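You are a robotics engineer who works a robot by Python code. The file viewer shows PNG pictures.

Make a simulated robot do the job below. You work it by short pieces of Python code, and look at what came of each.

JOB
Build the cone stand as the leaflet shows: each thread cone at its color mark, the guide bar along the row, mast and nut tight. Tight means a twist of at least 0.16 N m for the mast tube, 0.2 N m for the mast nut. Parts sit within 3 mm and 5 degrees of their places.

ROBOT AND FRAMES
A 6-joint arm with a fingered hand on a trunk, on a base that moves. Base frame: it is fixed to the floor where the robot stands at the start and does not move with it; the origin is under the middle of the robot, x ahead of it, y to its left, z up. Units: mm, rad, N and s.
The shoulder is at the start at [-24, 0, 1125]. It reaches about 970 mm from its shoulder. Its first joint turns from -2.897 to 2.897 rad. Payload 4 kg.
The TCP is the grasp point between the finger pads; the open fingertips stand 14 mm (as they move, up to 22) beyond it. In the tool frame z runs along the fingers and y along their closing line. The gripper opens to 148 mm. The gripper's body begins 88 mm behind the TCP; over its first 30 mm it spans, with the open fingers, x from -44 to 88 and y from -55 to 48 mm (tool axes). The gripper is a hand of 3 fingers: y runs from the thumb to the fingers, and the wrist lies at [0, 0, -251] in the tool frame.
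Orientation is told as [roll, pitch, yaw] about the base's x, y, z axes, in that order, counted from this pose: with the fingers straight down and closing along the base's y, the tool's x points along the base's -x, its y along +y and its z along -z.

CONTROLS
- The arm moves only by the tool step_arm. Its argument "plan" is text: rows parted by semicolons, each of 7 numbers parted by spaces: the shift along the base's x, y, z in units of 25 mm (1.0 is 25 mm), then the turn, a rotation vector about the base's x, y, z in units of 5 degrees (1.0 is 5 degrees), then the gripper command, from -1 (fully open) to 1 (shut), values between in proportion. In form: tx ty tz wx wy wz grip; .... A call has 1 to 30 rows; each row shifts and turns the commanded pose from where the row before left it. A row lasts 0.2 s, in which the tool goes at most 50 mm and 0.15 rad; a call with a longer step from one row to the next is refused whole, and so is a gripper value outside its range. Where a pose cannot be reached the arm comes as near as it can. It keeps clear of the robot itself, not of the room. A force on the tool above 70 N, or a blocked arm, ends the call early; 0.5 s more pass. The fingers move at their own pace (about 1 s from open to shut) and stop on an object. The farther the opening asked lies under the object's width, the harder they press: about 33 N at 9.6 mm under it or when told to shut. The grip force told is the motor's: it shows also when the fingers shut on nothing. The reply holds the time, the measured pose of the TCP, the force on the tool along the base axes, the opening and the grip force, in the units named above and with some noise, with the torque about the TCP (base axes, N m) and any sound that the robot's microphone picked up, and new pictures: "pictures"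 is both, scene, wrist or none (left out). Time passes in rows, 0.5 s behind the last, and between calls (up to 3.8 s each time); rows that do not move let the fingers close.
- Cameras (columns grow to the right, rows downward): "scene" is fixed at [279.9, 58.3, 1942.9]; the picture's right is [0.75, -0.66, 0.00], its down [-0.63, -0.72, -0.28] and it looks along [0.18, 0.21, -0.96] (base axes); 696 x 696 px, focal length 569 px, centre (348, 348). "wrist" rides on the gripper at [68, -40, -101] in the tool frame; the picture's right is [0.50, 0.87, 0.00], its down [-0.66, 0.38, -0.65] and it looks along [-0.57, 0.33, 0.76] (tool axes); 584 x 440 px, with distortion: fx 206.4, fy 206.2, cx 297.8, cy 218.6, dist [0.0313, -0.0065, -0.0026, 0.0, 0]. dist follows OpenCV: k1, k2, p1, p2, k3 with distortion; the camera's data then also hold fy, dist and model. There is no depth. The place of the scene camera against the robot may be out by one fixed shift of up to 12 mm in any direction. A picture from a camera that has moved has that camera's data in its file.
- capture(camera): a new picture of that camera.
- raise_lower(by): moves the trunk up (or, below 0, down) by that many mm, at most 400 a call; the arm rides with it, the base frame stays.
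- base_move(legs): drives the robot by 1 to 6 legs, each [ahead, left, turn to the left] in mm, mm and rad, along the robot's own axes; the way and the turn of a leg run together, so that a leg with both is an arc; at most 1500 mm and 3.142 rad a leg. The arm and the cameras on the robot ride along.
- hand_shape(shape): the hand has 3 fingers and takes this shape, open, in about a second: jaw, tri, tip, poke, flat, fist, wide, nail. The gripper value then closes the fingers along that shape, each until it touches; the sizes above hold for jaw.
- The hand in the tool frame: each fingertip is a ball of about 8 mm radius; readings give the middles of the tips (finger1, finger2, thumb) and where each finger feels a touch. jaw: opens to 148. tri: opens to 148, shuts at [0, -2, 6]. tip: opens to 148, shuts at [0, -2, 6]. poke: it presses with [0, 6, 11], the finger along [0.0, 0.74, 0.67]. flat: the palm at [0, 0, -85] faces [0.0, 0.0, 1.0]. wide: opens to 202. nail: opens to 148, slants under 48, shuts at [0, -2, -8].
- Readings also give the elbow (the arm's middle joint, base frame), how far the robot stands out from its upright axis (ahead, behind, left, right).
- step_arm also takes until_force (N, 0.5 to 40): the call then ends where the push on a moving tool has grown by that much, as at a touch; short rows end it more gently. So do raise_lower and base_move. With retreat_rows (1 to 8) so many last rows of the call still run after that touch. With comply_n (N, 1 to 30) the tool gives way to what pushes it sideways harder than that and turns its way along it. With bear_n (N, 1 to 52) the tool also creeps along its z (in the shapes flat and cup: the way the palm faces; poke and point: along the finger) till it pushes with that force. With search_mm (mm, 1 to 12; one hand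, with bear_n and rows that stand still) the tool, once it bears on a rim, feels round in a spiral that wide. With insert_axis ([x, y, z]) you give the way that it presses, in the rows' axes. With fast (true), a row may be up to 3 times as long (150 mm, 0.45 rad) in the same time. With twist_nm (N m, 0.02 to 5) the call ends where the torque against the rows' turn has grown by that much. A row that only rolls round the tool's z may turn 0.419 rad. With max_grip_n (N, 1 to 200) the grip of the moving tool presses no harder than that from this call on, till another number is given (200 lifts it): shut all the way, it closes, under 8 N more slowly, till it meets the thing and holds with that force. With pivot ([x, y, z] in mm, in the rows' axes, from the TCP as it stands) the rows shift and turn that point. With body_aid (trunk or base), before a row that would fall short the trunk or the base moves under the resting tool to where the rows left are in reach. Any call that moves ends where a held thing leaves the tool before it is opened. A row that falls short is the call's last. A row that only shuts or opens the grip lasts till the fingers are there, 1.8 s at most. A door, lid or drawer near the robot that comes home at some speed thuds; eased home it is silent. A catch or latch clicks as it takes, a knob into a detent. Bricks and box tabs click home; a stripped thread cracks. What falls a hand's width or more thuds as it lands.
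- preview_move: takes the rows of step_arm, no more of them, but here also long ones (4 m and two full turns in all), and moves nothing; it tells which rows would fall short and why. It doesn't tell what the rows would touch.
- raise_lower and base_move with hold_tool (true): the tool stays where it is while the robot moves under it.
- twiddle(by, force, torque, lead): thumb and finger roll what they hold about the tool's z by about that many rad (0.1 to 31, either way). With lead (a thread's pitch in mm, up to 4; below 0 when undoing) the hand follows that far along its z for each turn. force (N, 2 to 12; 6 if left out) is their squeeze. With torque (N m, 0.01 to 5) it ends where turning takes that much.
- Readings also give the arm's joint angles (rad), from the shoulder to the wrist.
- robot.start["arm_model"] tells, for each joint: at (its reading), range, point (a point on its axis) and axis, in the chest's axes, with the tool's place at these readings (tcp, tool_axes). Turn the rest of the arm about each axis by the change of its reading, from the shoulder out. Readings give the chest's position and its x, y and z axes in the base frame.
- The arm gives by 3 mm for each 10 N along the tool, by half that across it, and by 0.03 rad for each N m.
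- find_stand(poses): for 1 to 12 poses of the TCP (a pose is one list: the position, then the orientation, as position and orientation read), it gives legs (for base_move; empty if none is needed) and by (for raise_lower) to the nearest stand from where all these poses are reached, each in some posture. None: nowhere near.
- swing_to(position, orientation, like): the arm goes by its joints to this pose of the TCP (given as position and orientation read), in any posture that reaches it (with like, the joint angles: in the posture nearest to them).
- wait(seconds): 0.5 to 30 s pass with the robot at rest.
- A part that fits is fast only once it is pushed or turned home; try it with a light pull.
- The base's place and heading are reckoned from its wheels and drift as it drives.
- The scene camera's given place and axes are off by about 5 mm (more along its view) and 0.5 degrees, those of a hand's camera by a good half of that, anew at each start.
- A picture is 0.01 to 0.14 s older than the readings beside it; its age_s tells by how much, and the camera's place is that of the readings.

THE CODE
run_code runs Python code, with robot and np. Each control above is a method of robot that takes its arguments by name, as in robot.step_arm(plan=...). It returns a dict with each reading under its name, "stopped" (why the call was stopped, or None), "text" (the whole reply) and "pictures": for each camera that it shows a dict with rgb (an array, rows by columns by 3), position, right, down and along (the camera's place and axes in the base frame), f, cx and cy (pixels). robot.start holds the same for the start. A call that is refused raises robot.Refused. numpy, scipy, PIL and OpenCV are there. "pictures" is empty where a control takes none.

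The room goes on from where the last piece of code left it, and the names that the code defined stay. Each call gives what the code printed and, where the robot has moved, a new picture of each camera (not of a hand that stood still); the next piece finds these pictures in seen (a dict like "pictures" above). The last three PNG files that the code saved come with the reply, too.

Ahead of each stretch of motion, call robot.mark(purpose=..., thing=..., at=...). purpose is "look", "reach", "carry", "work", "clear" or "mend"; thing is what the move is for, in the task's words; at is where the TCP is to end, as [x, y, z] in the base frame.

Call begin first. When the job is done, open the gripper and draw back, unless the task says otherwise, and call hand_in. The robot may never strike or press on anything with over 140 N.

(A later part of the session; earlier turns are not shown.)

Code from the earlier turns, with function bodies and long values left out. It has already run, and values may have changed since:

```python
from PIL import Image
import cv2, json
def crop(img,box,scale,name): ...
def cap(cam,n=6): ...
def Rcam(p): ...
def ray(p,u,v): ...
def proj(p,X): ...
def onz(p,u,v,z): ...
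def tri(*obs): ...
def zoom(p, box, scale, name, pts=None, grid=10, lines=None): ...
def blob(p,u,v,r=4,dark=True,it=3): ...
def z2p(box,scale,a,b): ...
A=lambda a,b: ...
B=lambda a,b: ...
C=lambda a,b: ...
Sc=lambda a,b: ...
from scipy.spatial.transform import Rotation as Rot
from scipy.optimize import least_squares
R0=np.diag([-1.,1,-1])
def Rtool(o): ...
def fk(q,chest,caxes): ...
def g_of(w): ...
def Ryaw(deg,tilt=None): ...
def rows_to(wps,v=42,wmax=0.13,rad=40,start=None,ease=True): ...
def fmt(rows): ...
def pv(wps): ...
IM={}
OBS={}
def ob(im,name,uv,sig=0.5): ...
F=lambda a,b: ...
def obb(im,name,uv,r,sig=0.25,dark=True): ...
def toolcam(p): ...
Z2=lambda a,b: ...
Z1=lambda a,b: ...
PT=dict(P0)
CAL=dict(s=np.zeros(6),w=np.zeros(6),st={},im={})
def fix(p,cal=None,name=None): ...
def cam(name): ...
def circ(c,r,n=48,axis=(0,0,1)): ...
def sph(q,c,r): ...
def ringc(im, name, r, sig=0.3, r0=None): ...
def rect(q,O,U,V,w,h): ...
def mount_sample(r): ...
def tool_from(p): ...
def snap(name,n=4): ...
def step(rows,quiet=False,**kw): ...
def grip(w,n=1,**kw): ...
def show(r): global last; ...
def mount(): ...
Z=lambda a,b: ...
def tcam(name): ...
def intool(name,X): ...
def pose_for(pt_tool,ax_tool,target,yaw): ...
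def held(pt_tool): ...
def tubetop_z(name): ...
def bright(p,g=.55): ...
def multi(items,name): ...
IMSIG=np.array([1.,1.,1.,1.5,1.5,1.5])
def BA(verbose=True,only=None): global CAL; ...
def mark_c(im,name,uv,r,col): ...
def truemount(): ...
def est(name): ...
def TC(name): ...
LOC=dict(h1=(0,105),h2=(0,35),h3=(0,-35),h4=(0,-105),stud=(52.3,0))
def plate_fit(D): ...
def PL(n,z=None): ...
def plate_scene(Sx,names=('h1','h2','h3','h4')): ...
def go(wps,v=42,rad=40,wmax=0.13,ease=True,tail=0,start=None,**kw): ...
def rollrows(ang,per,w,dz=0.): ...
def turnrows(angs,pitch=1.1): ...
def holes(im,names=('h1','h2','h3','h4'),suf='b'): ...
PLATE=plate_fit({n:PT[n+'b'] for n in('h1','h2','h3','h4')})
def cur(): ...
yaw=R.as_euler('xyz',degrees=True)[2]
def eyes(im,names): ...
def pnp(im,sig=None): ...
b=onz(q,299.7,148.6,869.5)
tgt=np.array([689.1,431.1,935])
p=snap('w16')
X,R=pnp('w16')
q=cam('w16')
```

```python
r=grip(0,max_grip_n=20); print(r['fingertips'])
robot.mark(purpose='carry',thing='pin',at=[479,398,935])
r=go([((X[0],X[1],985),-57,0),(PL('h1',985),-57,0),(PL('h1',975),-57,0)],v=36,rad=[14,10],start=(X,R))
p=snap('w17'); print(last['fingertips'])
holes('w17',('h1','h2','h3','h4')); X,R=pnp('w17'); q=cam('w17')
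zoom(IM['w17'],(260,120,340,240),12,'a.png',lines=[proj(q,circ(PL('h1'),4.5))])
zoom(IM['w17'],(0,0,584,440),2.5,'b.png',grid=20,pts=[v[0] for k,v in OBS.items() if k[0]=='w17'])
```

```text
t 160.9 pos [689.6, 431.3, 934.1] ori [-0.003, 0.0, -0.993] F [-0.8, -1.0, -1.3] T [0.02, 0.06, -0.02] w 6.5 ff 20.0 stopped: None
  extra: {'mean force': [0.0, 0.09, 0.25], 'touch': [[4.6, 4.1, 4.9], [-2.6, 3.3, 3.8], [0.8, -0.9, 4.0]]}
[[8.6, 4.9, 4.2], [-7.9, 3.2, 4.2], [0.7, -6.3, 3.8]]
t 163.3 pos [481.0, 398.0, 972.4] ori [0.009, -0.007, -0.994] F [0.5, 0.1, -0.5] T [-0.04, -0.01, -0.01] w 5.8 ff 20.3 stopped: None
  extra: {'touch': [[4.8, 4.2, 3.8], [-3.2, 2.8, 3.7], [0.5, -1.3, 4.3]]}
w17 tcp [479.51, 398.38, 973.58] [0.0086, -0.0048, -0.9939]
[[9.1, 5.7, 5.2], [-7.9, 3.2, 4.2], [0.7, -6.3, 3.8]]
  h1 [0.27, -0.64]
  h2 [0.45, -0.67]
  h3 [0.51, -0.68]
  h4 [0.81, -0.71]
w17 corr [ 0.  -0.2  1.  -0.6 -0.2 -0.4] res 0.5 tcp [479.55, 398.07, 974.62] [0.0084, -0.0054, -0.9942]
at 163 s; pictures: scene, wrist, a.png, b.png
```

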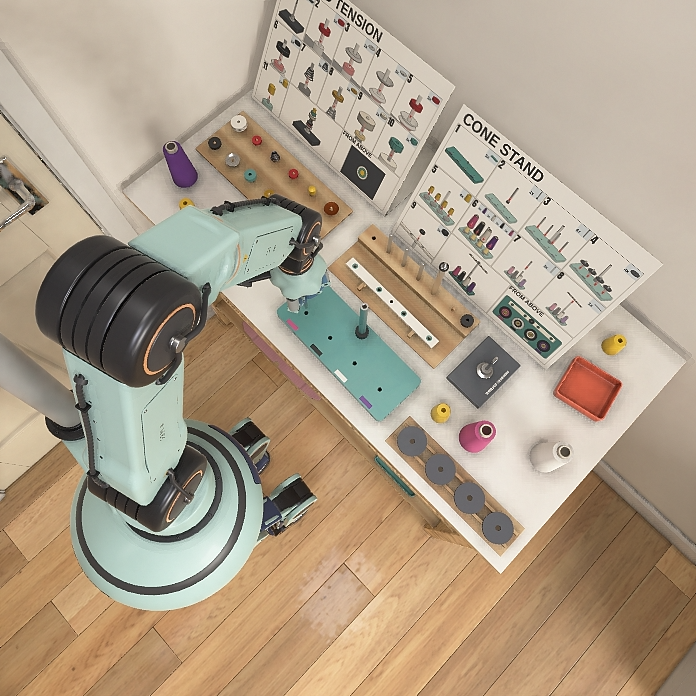

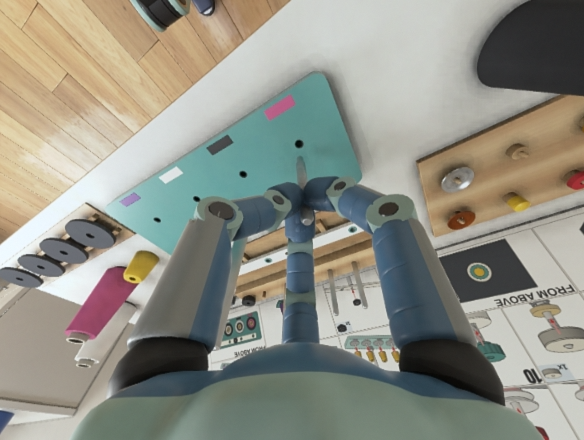

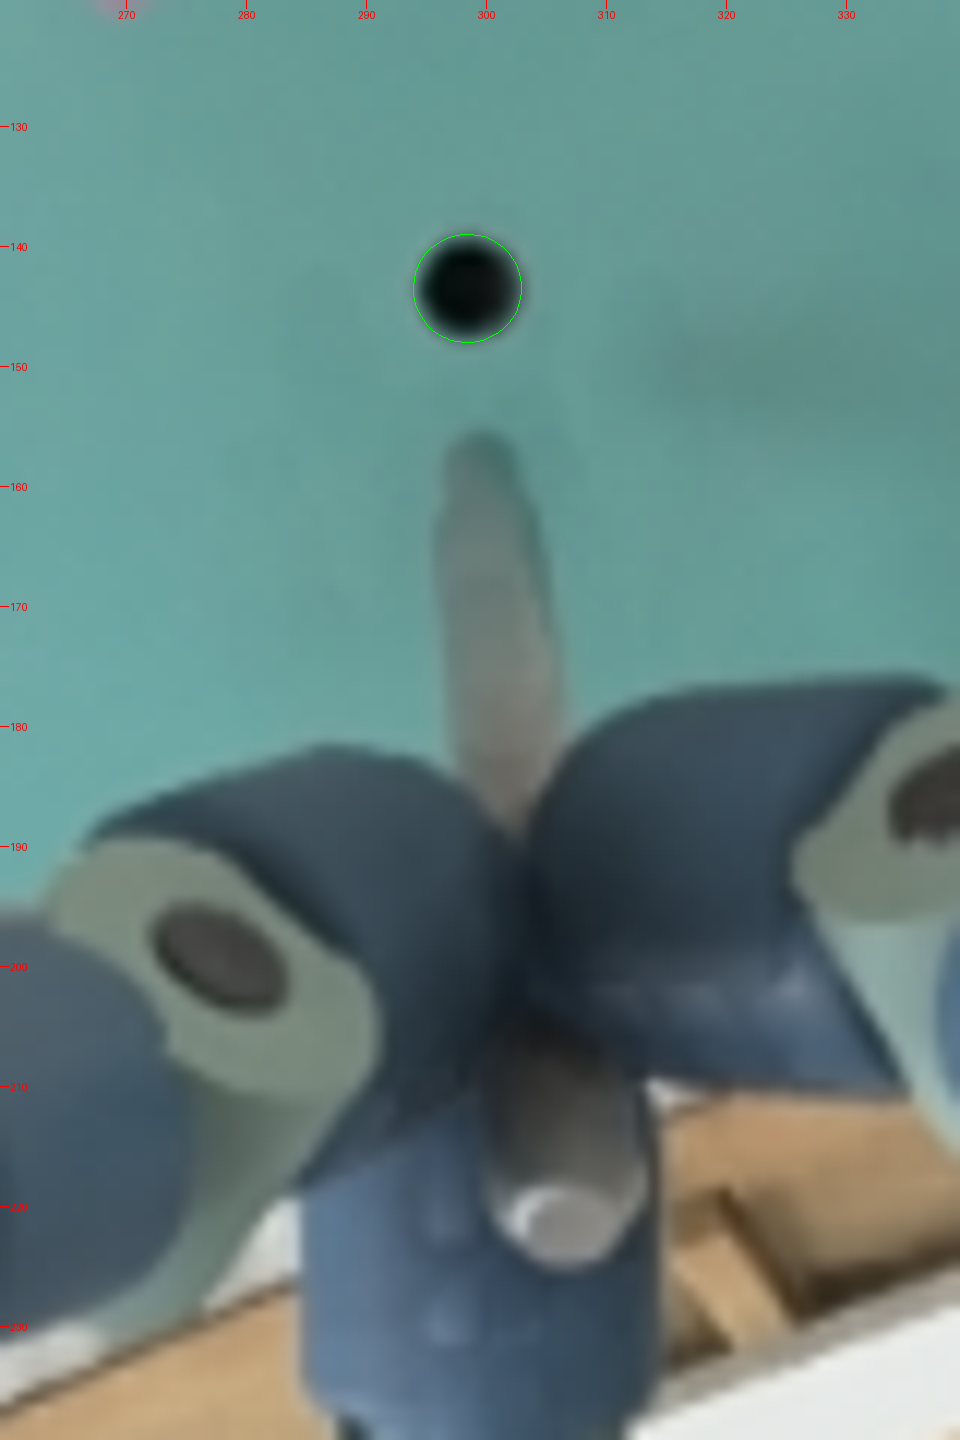

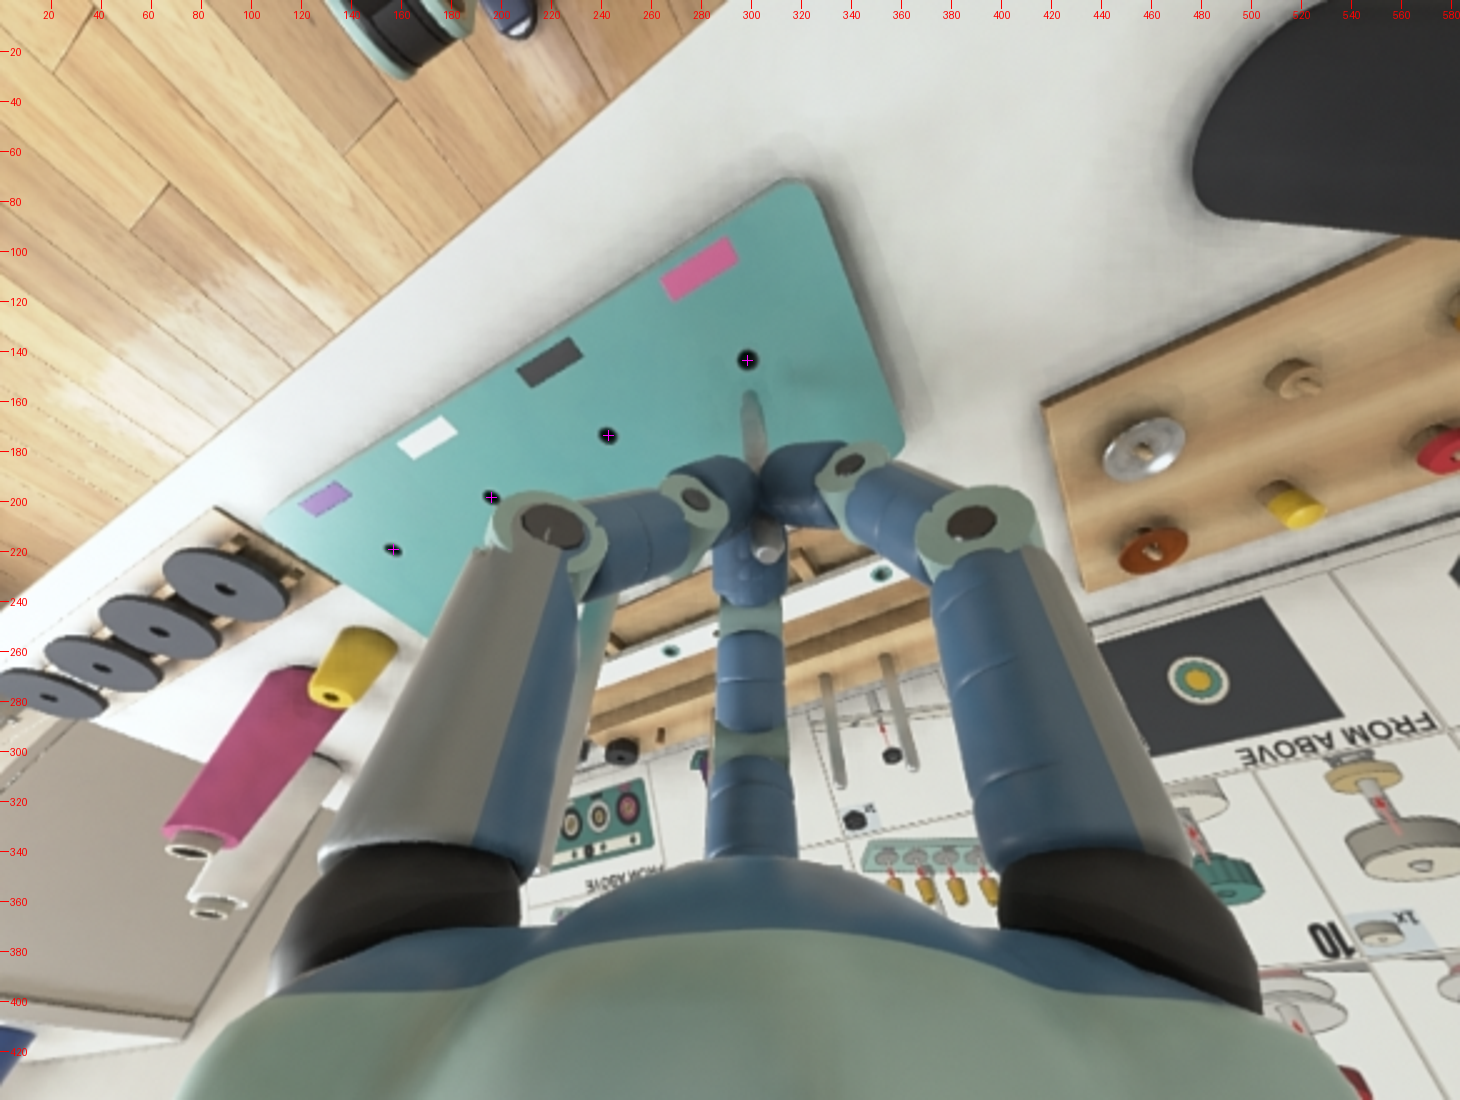

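```python
Z=lambda a,b:z2p((260,120),12,a,b)
t=TC('w17')
ptop=onz(t,*Z(567,1226),-10.1); print('top',ptop)
t16=TC('w16'); print('before: top',onz(t16,*z2p((260,130),12,483,1076),-10.1),'base',onz(t16,*z2p((260,130),12,478,400),65.4))
for z in(70,73,76,80): print(z,onz(t,*Z(480,466),z))
S3=cap('scene',8); qs=fix(S3)
Rm=R.as_matrix()@R0
zoom(S3,(280,280,340,340),16,'a.png',pts=[proj(qs,X+Rm@onz(t,*Z(480,466),z)) for z in(70,80)]+[proj(qs,PL('h1'))])
zoom(bright(IM['w17'],.8),(288,148,312,192),30,'b.png')
```

```text
top [  0.3   4.5 -10.1]
before: top [ -0.1  -0.1 -10.1] base [-0.7  0.5 65.4]
70 [ 1.1 -0.4 70. ]
73 [-0.   0.3 73. ]
76 [-1.2  1.  76. ]
80 [-2.8  2.  80. ]
at 163 s; pictures: a.png, b.png
```

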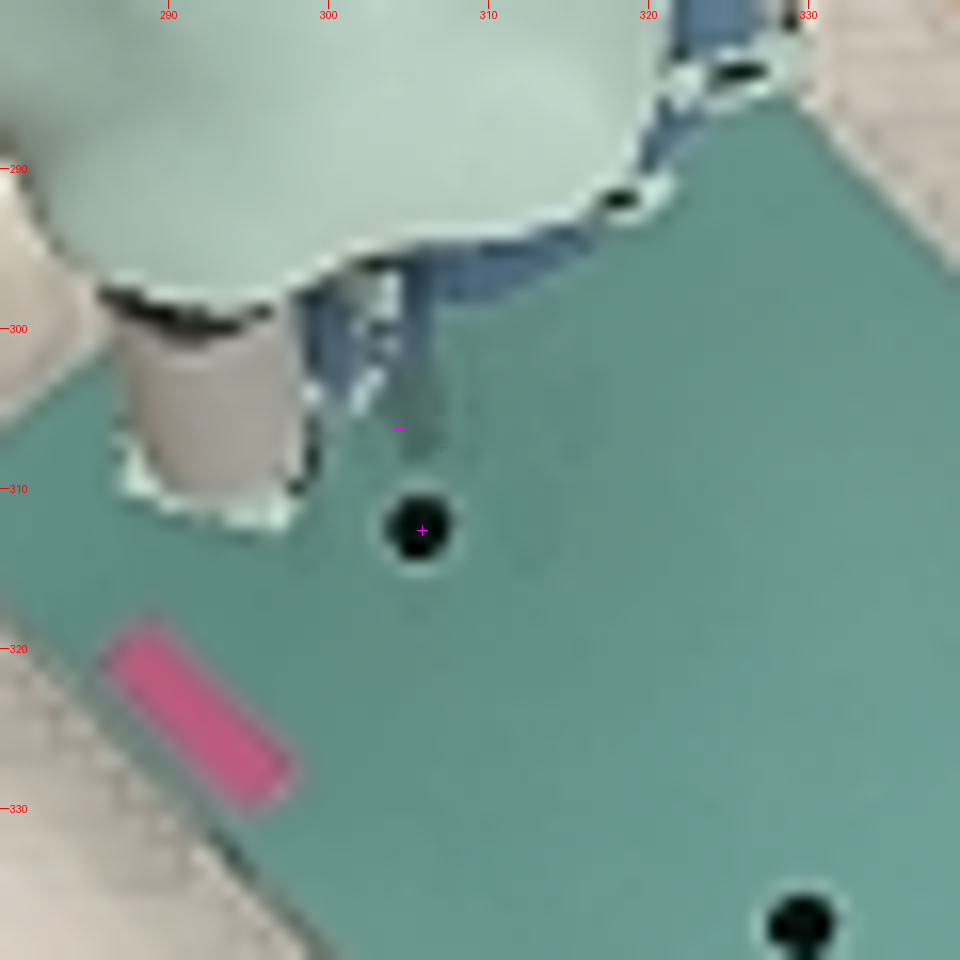

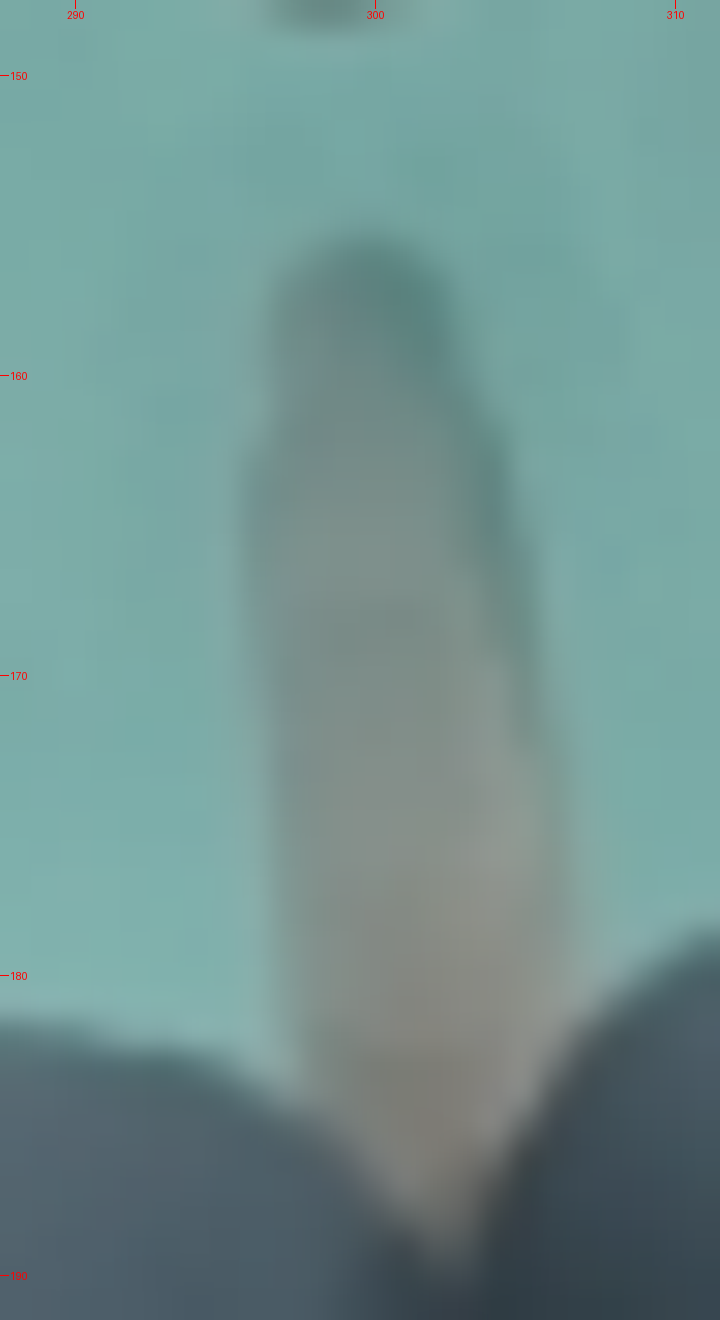

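```python
S3=cap('scene',20); qs=fix(S3)
for z in(70,73,76,80): print(z,proj(qs,X+Rm@onz(t,*Z(480,466),z)), proj(qs,X+Rm@(ptop*.25+.75*onz(t,*Z(480,466),z))))
print('hole',proj(qs,PL('h1')),blob(S3,305.7,312.6,r=3.5))
g=S3['rgb'].astype(float)[...,1]
print(np.arange(300,312)); 
for v in range(299,311): print(v,np.round(g[v,300:312]).astype(int))
```

```text
70 [304.5 306.3] [304.  302.1]
73 [305.3 306.6] [304.6 302.3]
76 [306.1 307. ] [305.2 302.6]
80 [307.1 307.5] [306. 303.]
hole [305.9 312.6] [305.7 312.5]
[300 301 302 303 304 305 306 307 308 309 310 311]
299 [ 84  80 117 164 184  85  90 137 140 138 140 137]
300 [ 89  92 145  79  96  97  95 131 134 135 136 137]
301 [ 95  97 112 113 147  99 103 139 134 133 137 138]
302 [ 96 100 119  94 111 104 105 130 137 133 139 139]
303 [ 96 103 141 190 101 104 106 124 136 134 136 138]
304 [131 113 194 142 102 102 109 118 135 133 136 139]
305 [138 139 183 116 107 104 112 113 136 127 135 138]
306 [140 143 127 132 117 105 110 123 136 133 136 139]
307 [128 138 132 133 132 109 104 113 135 133 135 138]
308 [146 140 130 132 137 110 112 132 134 130 139 138]
309 [144 140 141 136 136 140 141 137 137 136 141 140]
310 [139 140 140 134 143 152 152 147 139 141 139 139]
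at 163 s; pictures: none, as the robot has not moved
```

```python
ptip=onz(t,*Z(480,466),75.)
T,Rt=pose_for(ptip,ptip-ptop,PL('h1')+[0,0,4],-57); print(T,Rt.as_euler('xyz',degrees=True))
r=go([(T,Rt,0)],v=12,wmax=.03,start=(X,R))
p=snap('w18'); holes('w18',('h2','h3','h4')); X,R=pnp('w18'); q=cam('w18')
def heldat(pt): return X+R.as_matrix()@R0@np.array(pt)
print('tip err',heldat(ptip)-PL('h1'),'top err',heldat(ptop)-PL('h1'))
zoom(IM['w18'],(270,135,330,235),12,'a.png',lines=[proj(q,circ(PL('h1'),4.1)),proj(t,circ(ptip,3)),proj(t,circ(ptop,2.5))])
```

```text
[476.2 395.7 949.2] [  2.5   0.8 -57. ]
t 164.5 pos [478.0, 396.3, 947.8] ori [0.039, 0.019, -0.995] F [-0.3, 0.1, 0.2] T [-0.02, 0.0, 0.01] w 5.8 ff 19.9 stopped: None
  extra: {'touch': [[5.1, 3.9, 3.6], [-2.4, 3.3, 3.8], [1.6, -1.0, 4.8]]}
w18 tcp [476.79, 395.82, 948.35] [0.0374, 0.0192, -0.9945]
  h2 [0.41, -0.66]
  h3 [0.51, -0.72]
  h4 [0.69, -0.77]
w18 corr [ 0.  -0.3  0.8 -0.6 -0.2 -0.1] res 0.3 tcp [476.85, 395.48, 949.19] [0.0372, 0.0186, -0.9946]
tip err [ 0.1 -0.1  4. ] top err [ 0.8 -0.2 89.2]
at 164 s; pictures: scene, wrist, a.png
```

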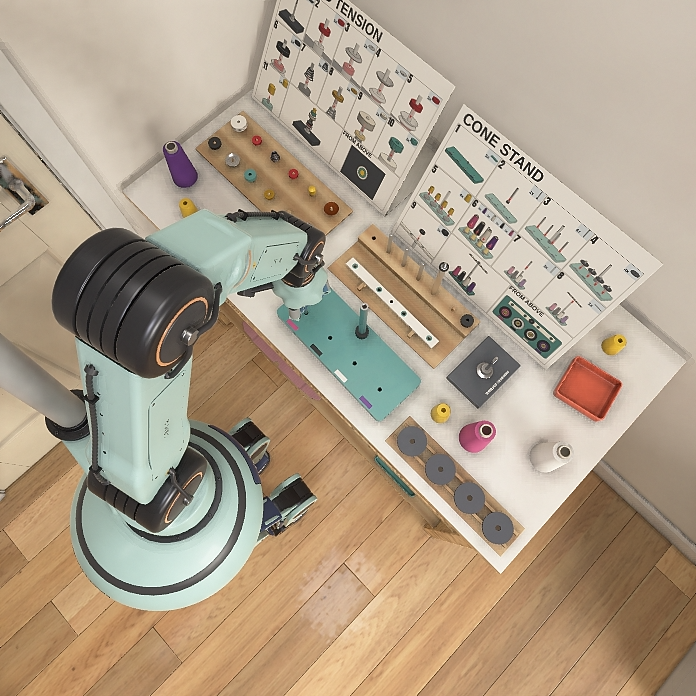

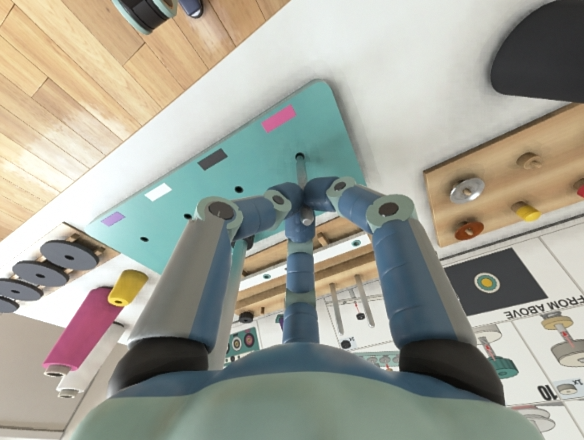

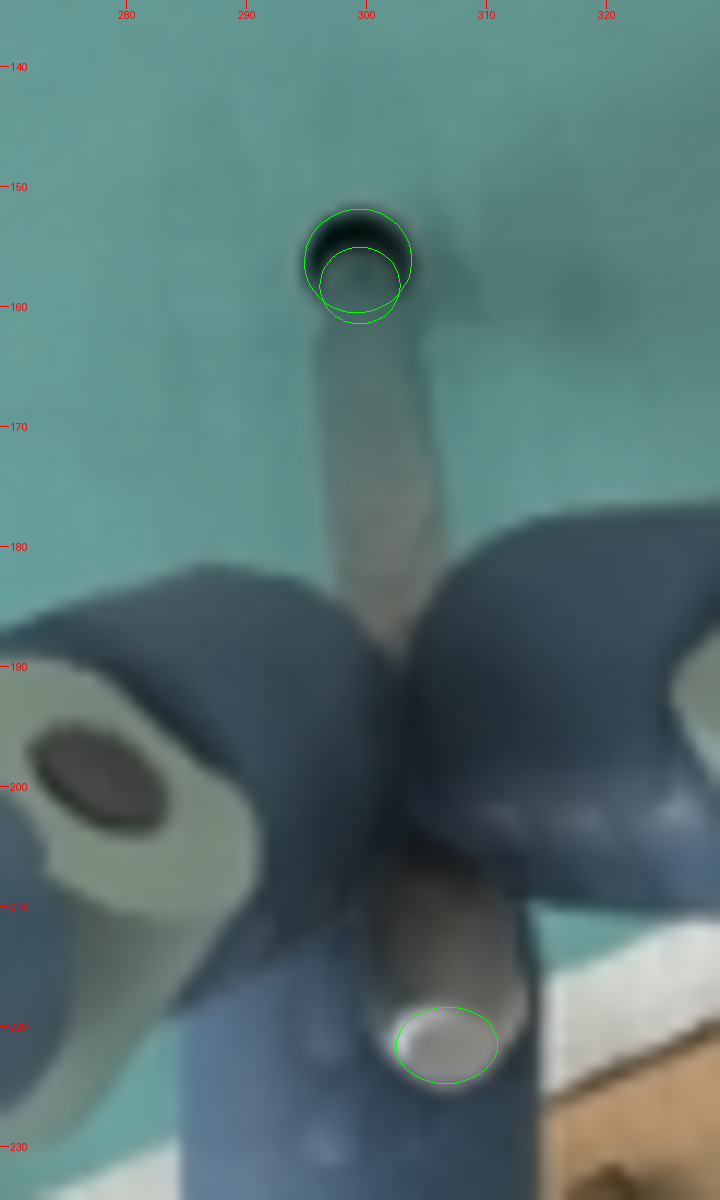

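```python
def downrows(d,per=2.5,w=0,dxy=(0,0)):
    n=int(np.ceil(d/per)); rows=[[0,0,-d/n/25,0,0,0,g_of(w)] for _ in range(n)]
    rows[0][0]=dxy[0]/25; rows[0][1]=dxy[1]/25; return rows
robot.mark(purpose='work',thing='pin',at=[476,396,935])
r=step(downrows(22),until_force=12)
p=snap('w19'); holes('w19',('h2','h3','h4')); X,R=pnp('w19'); q=cam('w19')
print('tip err',heldat(ptip)-PL('h1'),'top err',heldat(ptop)-PL('h1'),last['fingertips'])
zoom(IM['w19'],(270,135,330,235),12,'a.png',lines=[proj(q,circ(PL('h1'),4.1)),proj(t,circ(ptop,2.5))])
```

```text
t 167.0 pos [478.7, 395.7, 931.5] ori [0.041, 0.019, -0.995] F [0.4, 0.8, 2.6] T [0.01, 0.0, -0.02] w 5.9 ff 20.5 stopped: stopped in row 9: the force on the tool changed by as much as was asked; the commanded pose now lies on the row's line, as far along as the tool got
  extra: {'touch': [[4.8, 4.3, 3.5], [-3.7, 3.5, 4.1], [1.1, -0.8, 3.7]], 'heard': 'snap', 'stopped in row 9': "the force on the tool changed by as much as was asked; the commanded pose now lies on the row's line, as far along as the tool got"}
w19 tcp [476.25, 395.0, 933.88] [0.0382, 0.0178, -0.9939]
  h2 [-1.01, -0.28]
  h3 [-1.54, 0.14]
  h4 [-1.36, 0.34]
w19 corr [ 0.9  0.2 -0.7  0.7 -0.2 -0.1] res 0.9 tcp [477.21, 395.3, 933.13] [0.0388, 0.0184, -0.994]
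tip err [  0.6  -0.2 -12.1] top err [ 1.1 -0.4 73.1] [[8.7, 6.2, 4.7], [-7.6, 4.8, 4.4], [0.7, -6.3, 3.8]]
at 167 s; pictures: scene, wrist, a.png
```

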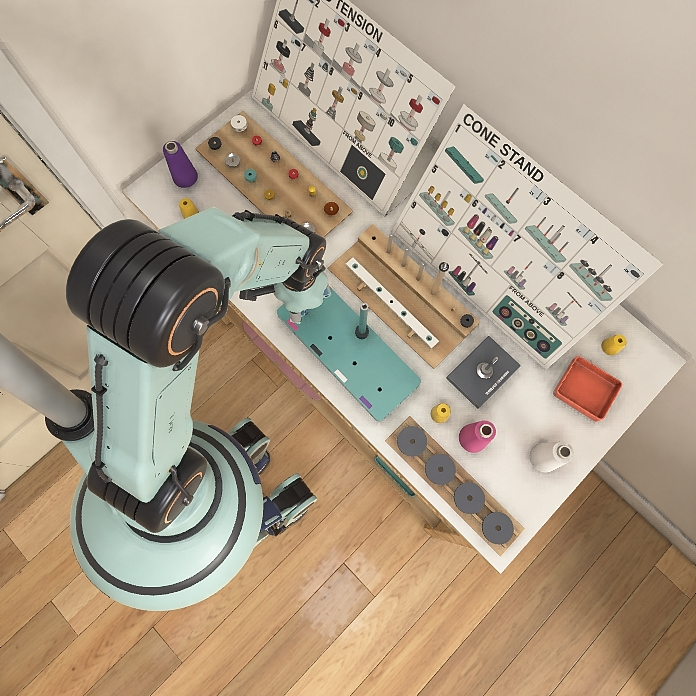

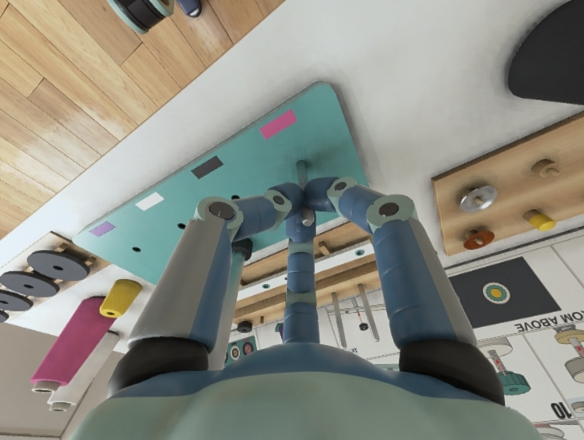

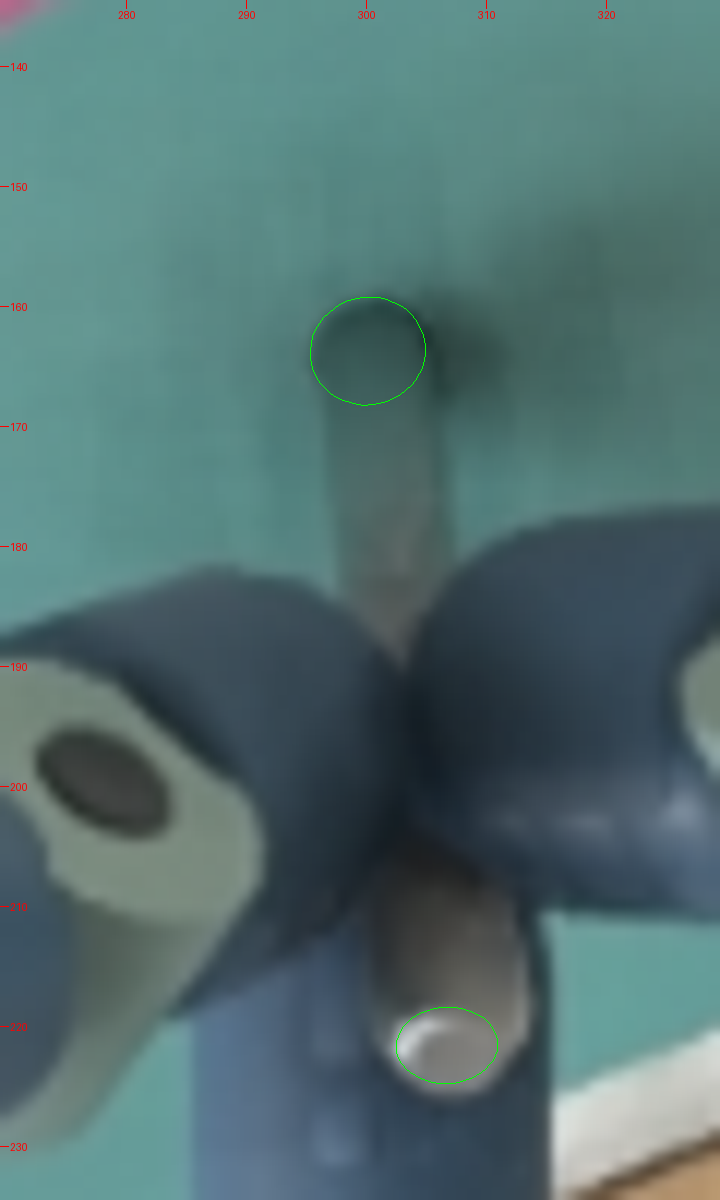

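```python
def planar(im,c,half,res=0.25,ang=0.):
    q=cam(im); n=[int(2*h/res)+1 for h in half]
    a,b=np.meshgrid(np.linspace(-half[0],half[0],n[0]),np.linspace(-half[1],half[1],n[1]))
    ca,sa=np.cos(ang),np.sin(ang); X_=np.stack([c[0]+ca*a-sa*b,c[1]+sa*a+ca*b,np.full(a.shape,c[2])],-1)
    uv=proj(q,X_.reshape(-1,3)).astype(np.float32).reshape(*a.shape,2)
    inside=uv[...,0].min()>1 and uv[...,0].max()<q['rgb'].shape[1]-2 and uv[...,1].min()>1 and uv[...,1].max()<q['rgb'].shape[0]-2
    return cv2.remap(q['rgb'],uv[...,0],uv[...,1],cv2.INTER_LINEAR).astype(float),X_,inside
img,Xg,_=planar('w17',[*PLATE[:2],PT['h1'][2]],(80,170),.3,PLATE[2]); Image.fromarray(img.astype(np.uint8)).transpose(Image.ROTATE_90).save('a.png')
def markfind(im,c,half=(9.5,19)):
    c=np.array(c,float)
    for _ in range(3):
        img,Xg,ok=planar(im,c,half,.25,PLATE[2])
        if not ok: return None
        h,w=img.shape[:2]; fg=np.median(img[h//2-20:h//2+20,w//2-8:w//2+8].reshape(-1,3),0)
        edge=np.concatenate([img[:4].reshape(-1,3),img[-4:].reshape(-1,3),img[:,-4:].reshape(-1,3)]); bg=np.median(edge,0)
        d=fg-bg
        if np.linalg.norm(d)<30: return None
        tt=((img-bg)@d)/(d@d); off=np.linalg.norm(img-bg-tt[...,None]*d,axis=2)
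        m=((tt>.5)&(off<40)).astype(np.uint8); nlab,lab=cv2.connectedComponents(m); m=lab==lab[h//2,w//2]
        if lab[h//2,w//2]==0: return None
        c=np.r_[Xg[m][:,:2].mean(0),c[2]]
    ys,xs=np.nonzero(m); return c,m.sum()/16,(xs.std()*np.sqrt(12)/4,ys.std()*np.sqrt(12)/4)
def toloc(X_):
    c,s=np.cos(PLATE[2]),np.sin(PLATE[2]); d=np.array(X_[:2])-PLATE[:2]; return np.array([c*d[0]+s*d[1],-s*d[0]+c*d[1]])
for i,y in enumerate((105,35,-35,-105)): LOC['m%d'%(i+1)]=(-36,y)
for im in('w12','w13','w14','w17','w18'):
    for i in range(1,5):
        f=markfind(im,PL('m%d'%i))
        if f: print(im,i,np.round(toloc(f[0]),2).tolist(),round(f[1]),np.round(f[2],1).tolist())
robot.mark(purpose='clear',thing='pin',at=[477,395,975])
r=grip(22)
robot.mark(purpose='reach',thing='pin',at=[691,389,935])
PIN={1:np.array([689.1,431.1]),2:np.array([691.5,389.2]),3:np.array([693.9,347.2]),4:np.array([696.3,305.3])}
def pin_tcp(k,z,yaw=-57): return np.r_[PIN[k]-(Ryaw(yaw).as_matrix()@R0@[.5,2.5,0])[:2],z]
r=go([((X[0],X[1],985),-57,24),(pin_tcp(2,985),-57,24),(pin_tcp(2,965),-57,24)],rad=[18,18],start=(X,R))
p=snap('w20'); eyes('w20',('e1','e2','e3','e4','bc')); X,R=pnp('w20'); q=cam('w20')
zoom(IM['w20'],(270,130,330,210),12,'b.png',lines=[proj(q,circ([*PIN[2],945],2.5)),proj(q,circ([*PIN[2],869.5],4))])
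```

```text
w12 1 [-36.98, 105.05] 254 [9.2, 27.0]
w12 2 [-32.96, 36.34] 246 [17.2, 25.6]
w12 3 [-36.62, -35.18] 256 [9.1, 28.0]
w13 1 [-36.51, 105.42] 252 [9.0, 27.6]
w13 2 [-36.45, 35.4] 248 [8.9, 27.8]
w14 1 [-36.38, 105.42] 251 [8.9, 27.7]
w14 2 [-36.39, 35.4] 247 [8.9, 27.7]
w17 1 [-36.46, 104.97] 257 [9.1, 27.8]
w17 2 [-36.39, 35.05] 249 [8.9, 27.8]
w17 3 [-36.44, -35.5] 264 [9.2, 28.5]
w17 4 [-36.29, -104.59] 248 [9.1, 27.1]
w18 1 [-36.17, 104.96] 256 [9.1, 27.8]
w18 2 [-36.24, 35.05] 248 [8.9, 27.9]
w18 3 [-36.4, -35.52] 261 [9.2, 28.2]
w18 4 [-36.41, -104.69] 247 [9.0, 27.1]
t 168.2 pos [477.7, 396.1, 931.2] ori [0.039, 0.019, -0.995] F [0.2, -0.3, -0.5] T [0.02, 0.04, -0.01] w 23.0 ff 0.0 stopped: None
  extra: {'mean force': [-0.04, -0.19, 1.59]}
t 170.3 pos [689.5, 388.1, 962.6] ori [0.005, -0.001, -0.996] F [-0.5, -0.2, -0.3] T [0.01, -0.01, 0.0] w 23.5 ff 0.1 stopped: None
w20 tcp [688.79, 386.61, 963.59] [0.0038, -0.0006, -0.9962]
  e1 [-0.15, 0.73]  e2 [-0.04, 0.35]  e3 [-0.12, 0.29]  e4 [-0.13, 0.1]  bc [0.08, 0.51]
w20 corr [-0.3  0.2  0.   0.1  0.1  0.6] res 0.5 tcp [688.55, 386.92, 963.6] [0.0038, -0.0004, -0.9955]
at 170 s; pictures: scene, wrist, a.png, b.png
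```

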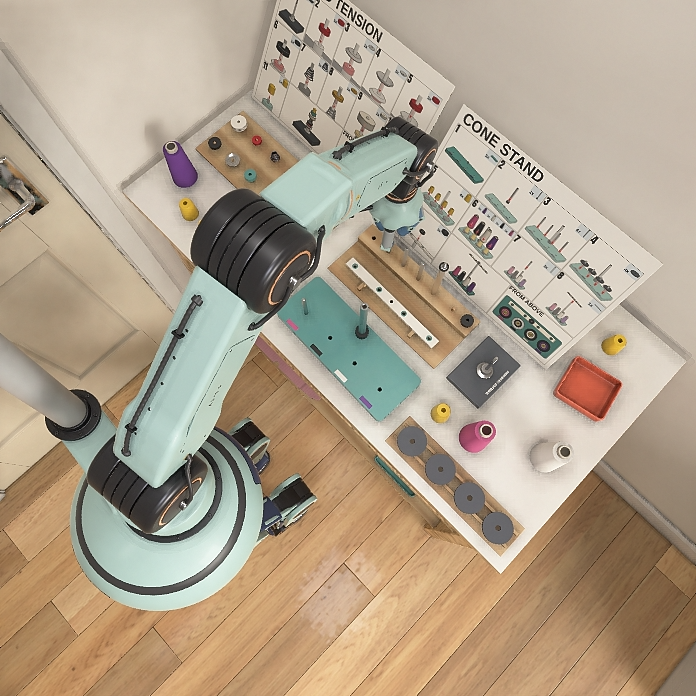

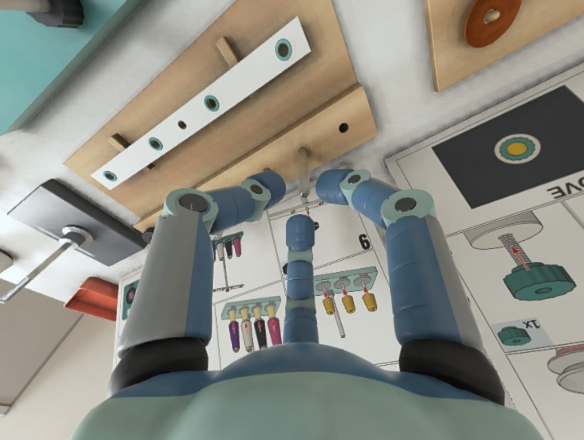

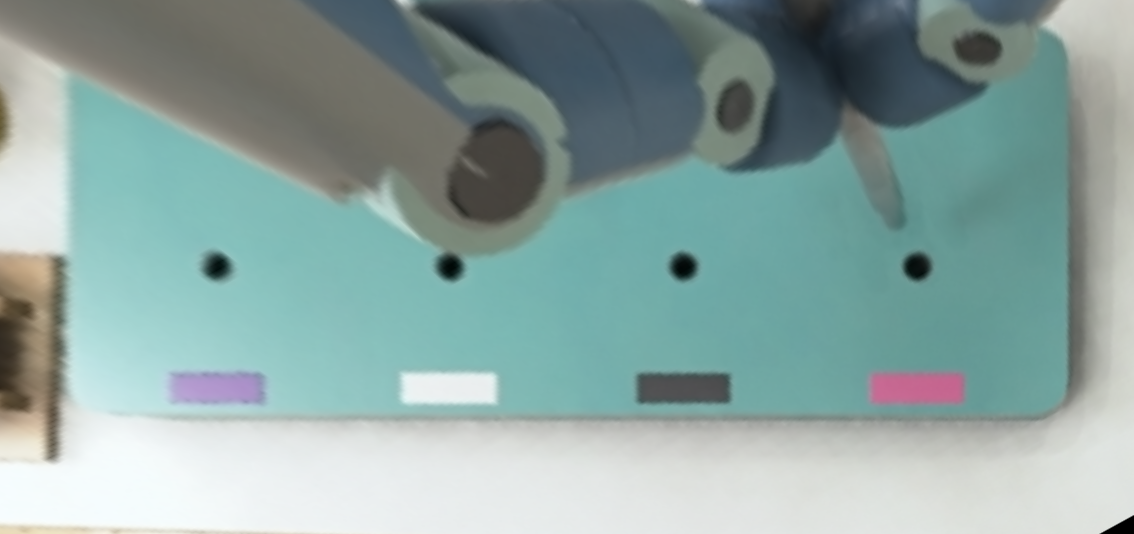

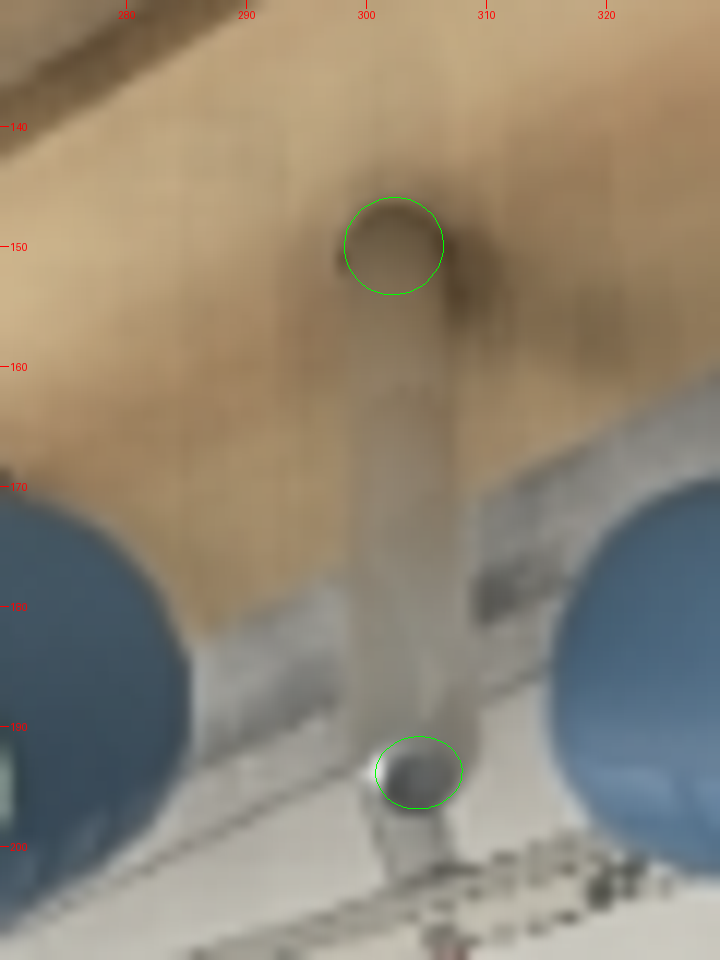

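```python
for i,y in enumerate((105,35,-35,-105)): LOC['m%d'%(i+1)]=(-36.4,y)
for nm,w_,a,b in(('w6',12,F(517,517),F(668,488)),('w15',27,F(472,504),F(632,470)),('w3',42,F(431,495),F(599,457)),('w2',66,F(346,488),F(525,425)),('w0',148,F(338,488),F(365,354))):
    o,d=ray(TC(nm),*a); o2,d2=ray(TC(nm),*b); print(w_,o+d*(10-o[0])/d[0],o2+d2*(9-o2[0])/d2[0])
def handpts(w):
    pip=np.interp(w,[0,12,27,42,66,148],[43,46,52,57,66,68]); dip=np.interp(w,[0,12,27,42,66,148],[22,26,34,41,53,84]); tip=w/2+7
    P=[]
    for a in np.radians([30,150,-90]):
        u=np.array([np.cos(a),np.sin(a),0]); z=np.array([0,0,1.])
        ch=[(38*u-88*z,13),(pip*u-43*z,12.5),(dip*u-12*z,10.5),(tip*u+5*z,8)]
        for (p0,r0),(p1,r1) in zip(ch,ch[1:]):
            for s in np.linspace(0,1,6): P.append([*(p0+(p1-p0)*s),r0+(r1-r0)*s])
    for z in np.arange(-97,-200,-12):
        for a in np.linspace(0,2*np.pi,16,endpoint=False): P.append([36*np.cos(a),36*np.sin(a),z,12])
    P.append([0,0,-97,12])
    for s in np.linspace(0,1,5): P.append([*(np.array([72,-42,-110])*(1-s)+s*np.array([50,-29,-175])),20])
    return np.array(P)
OBST={'mast':(534.4,294.4,7,1020),'rod':(698.5,263.4,9,1009),'tens':(672,83,5,985),'black':(494.5,584,22,962),'purple':(485,811,22,962),'pink':(556,4.5,22,962),'white':(630,-108,22,962),
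      'pin1':(*PL('h1')[:2],4,945),'p3':(*PIN[3],4,945),'p4':(*PIN[4],4,945)}
def leafdist(P):
    O=PT['leafR'];U=PT['leafTL']-PT['leafT'];V=PT['leafT']-PT['leafR'];u=U/np.linalg.norm(U);v=V/np.linalg.norm(V)
    d=P[:,:3]-O; a=np.clip(d@u,0,880); b=np.clip(d@v,0,np.linalg.norm(V)); return np.linalg.norm(d-a[:,None]*u-b[:,None]*v,axis=1)-P[:,3]
def clear(rows,start,load=(),skip=(),w=None):
    X_,R_=start; X_=np.array(X_,float); best={}
    for k,rw in enumerate(rows):
        for s in range(4):
            X_=X_+np.array(rw[:3])*25/4; R_=Rot.from_rotvec(np.radians(np.array(rw[3:6])*5/4))*R_
            H=handpts(max((1-rw[6])*74,w or 0))
            if len(load): H=np.vstack([H,load])
            P=np.c_[H[:,:3]@(R_.as_matrix()@R0).T+X_,H[:,3]]
            for n,(x,y,r_,zt) in OBST.items():
                if n in skip: continue
                dr=np.hypot(P[:,0]-x,P[:,1]-y)-r_; dz=P[:,2]-zt
                d=np.where(dz>0,np.hypot(np.maximum(dr,0),dz),dr)-P[:,3]
                if d.min()<best.get(n,(1e9,))[0]: best[n]=(round(float(d.min())),k)
            d=leafdist(P).min()
            if d<best.get('leaf',(1e9,))[0]: best['leaf']=(round(float(d)),k)
    print('clearance',{n:v for n,v in best.items() if v[0]<30}); return min(v[0] for v in best.values())
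def gosafe(wps,start,load=(),skip=(),need=4,w=None,**kw):
    kk={k:kw[k] for k in('v','rad','wmax') if k in kw}; rows,_=rows_to(wps,start=start,**kk)
    c=clear(rows,start,load,skip,w)
    if c<need: raise RuntimeError('too close')
    return go(wps,start=start,**kw)
def marks(im,names=(1,2,3,4)):
    for i in names:
        n='m%d'%i; PT[n]=PL(n); f=markfind(im,PT[n])
        if f and abs(f[1]-252)<22 and abs(f[2][0]-9)<.7 and abs(f[2][1]-28)<1.5: ob(im,n,proj(cam(im),f[0]),.3); print(' ',n,np.round(f[0]-PT[n],2)[:2].tolist(),end='')
    print()
PINLOAD=np.array([[0,2,z,5] for z in range(0,76,8)],float)
r=gosafe([(pin_tcp(2,935),-57,20)],(X,R),v=18)
X0=pin_tcp(2,935); r=grip(0,max_grip_n=20); print(r['fingertips'])
robot.mark(purpose='carry',thing='pin',at=[481,328,935])
r=gosafe([((X0[0],X0[1],990),-57,0),(PL('h2',1052)+[70,30,0],-15,0),(PL('h2',1052),-2,0),(PL('h2',968),-2,0)],(X0,Ryaw(-57)),load=PINLOAD,w=8,v=38,rad=[16,30,18])
p=snap('w21'); holes('w21',('h2','h3','h4')); marks('w21'); X,R=pnp('w21'); q=cam('w21')
zoom(IM['w21'],(270,135,330,235),12,'a.png',lines=[proj(q,circ(PL('h2'),4.1))])
```

```text
12 [ 10.  -46.6 -39.8] [  9.  -24.7 -14.5]
27 [ 10.  -52.6 -40.7] [  9.  -32.5 -14. ]
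42 [ 10.  -57.5 -42. ] [  9.  -39.2 -14.7]
66 [ 10.  -65.6 -46.4] [  9.  -53.  -15.2]
148 [ 10.  -66.2 -46.8] [  9.  -78.5 -15.8]
clearance {'p3': (20, 2)}
t 171.4 pos [690.3, 390.4, 934.0] ori [-0.001, -0.005, -0.994] F [-0.2, 0.3, -0.8] T [-0.08, -0.01, 0.03] w 20.5 ff 0.0 stopped: None
t 172.9 pos [690.1, 390.2, 934.1] ori [-0.001, -0.005, -0.994] F [0.1, 0.4, 0.1] T [-0.03, 0.0, 0.02] w 3.7 ff 19.9 stopped: None
  extra: {'mean force': [0.18, 0.03, 0.3], 'touch': [[3.0, 3.4, 4.7], [-3.4, 4.3, 4.8], [-1.4, -0.7, 5.3]]}
[[7.6, 3.9, 5.1], [-9.6, 4.8, 5.1], [-0.4, -5.3, 5.8]]
clearance {'p3': (20, 0)}
t 176.0 pos [483.3, 329.3, 967.1] ori [-0.006, 0.001, -0.035] F [-0.4, -0.9, -0.2] T [0.0, -0.02, 0.02] w 3.7 ff 19.8 stopped: None
  extra: {'touch': [[3.9, 2.1, 5.0], [-4.9, 4.2, 4.9], [-0.8, -1.5, 5.3]]}
w21 tcp [480.97, 329.03, 967.42] [-0.004, 0.0003, -0.0343]
  h2 [-0.1, -0.91]
  h3 [0.21, -1.08]
  h4 [0.64, -1.04]
  m1 [-0.54, -0.25]  m2 [-0.55, 0.04]  m3 [-0.64, -0.01]
w21 corr [ 0.4  0.2  0.7 -0.6 -0.5  0.7] res 1.0 tcp [481.43, 329.19, 968.17] [-0.0045, -0.0002, -0.0336]
at 176 s; pictures: scene, wrist, a.png
```

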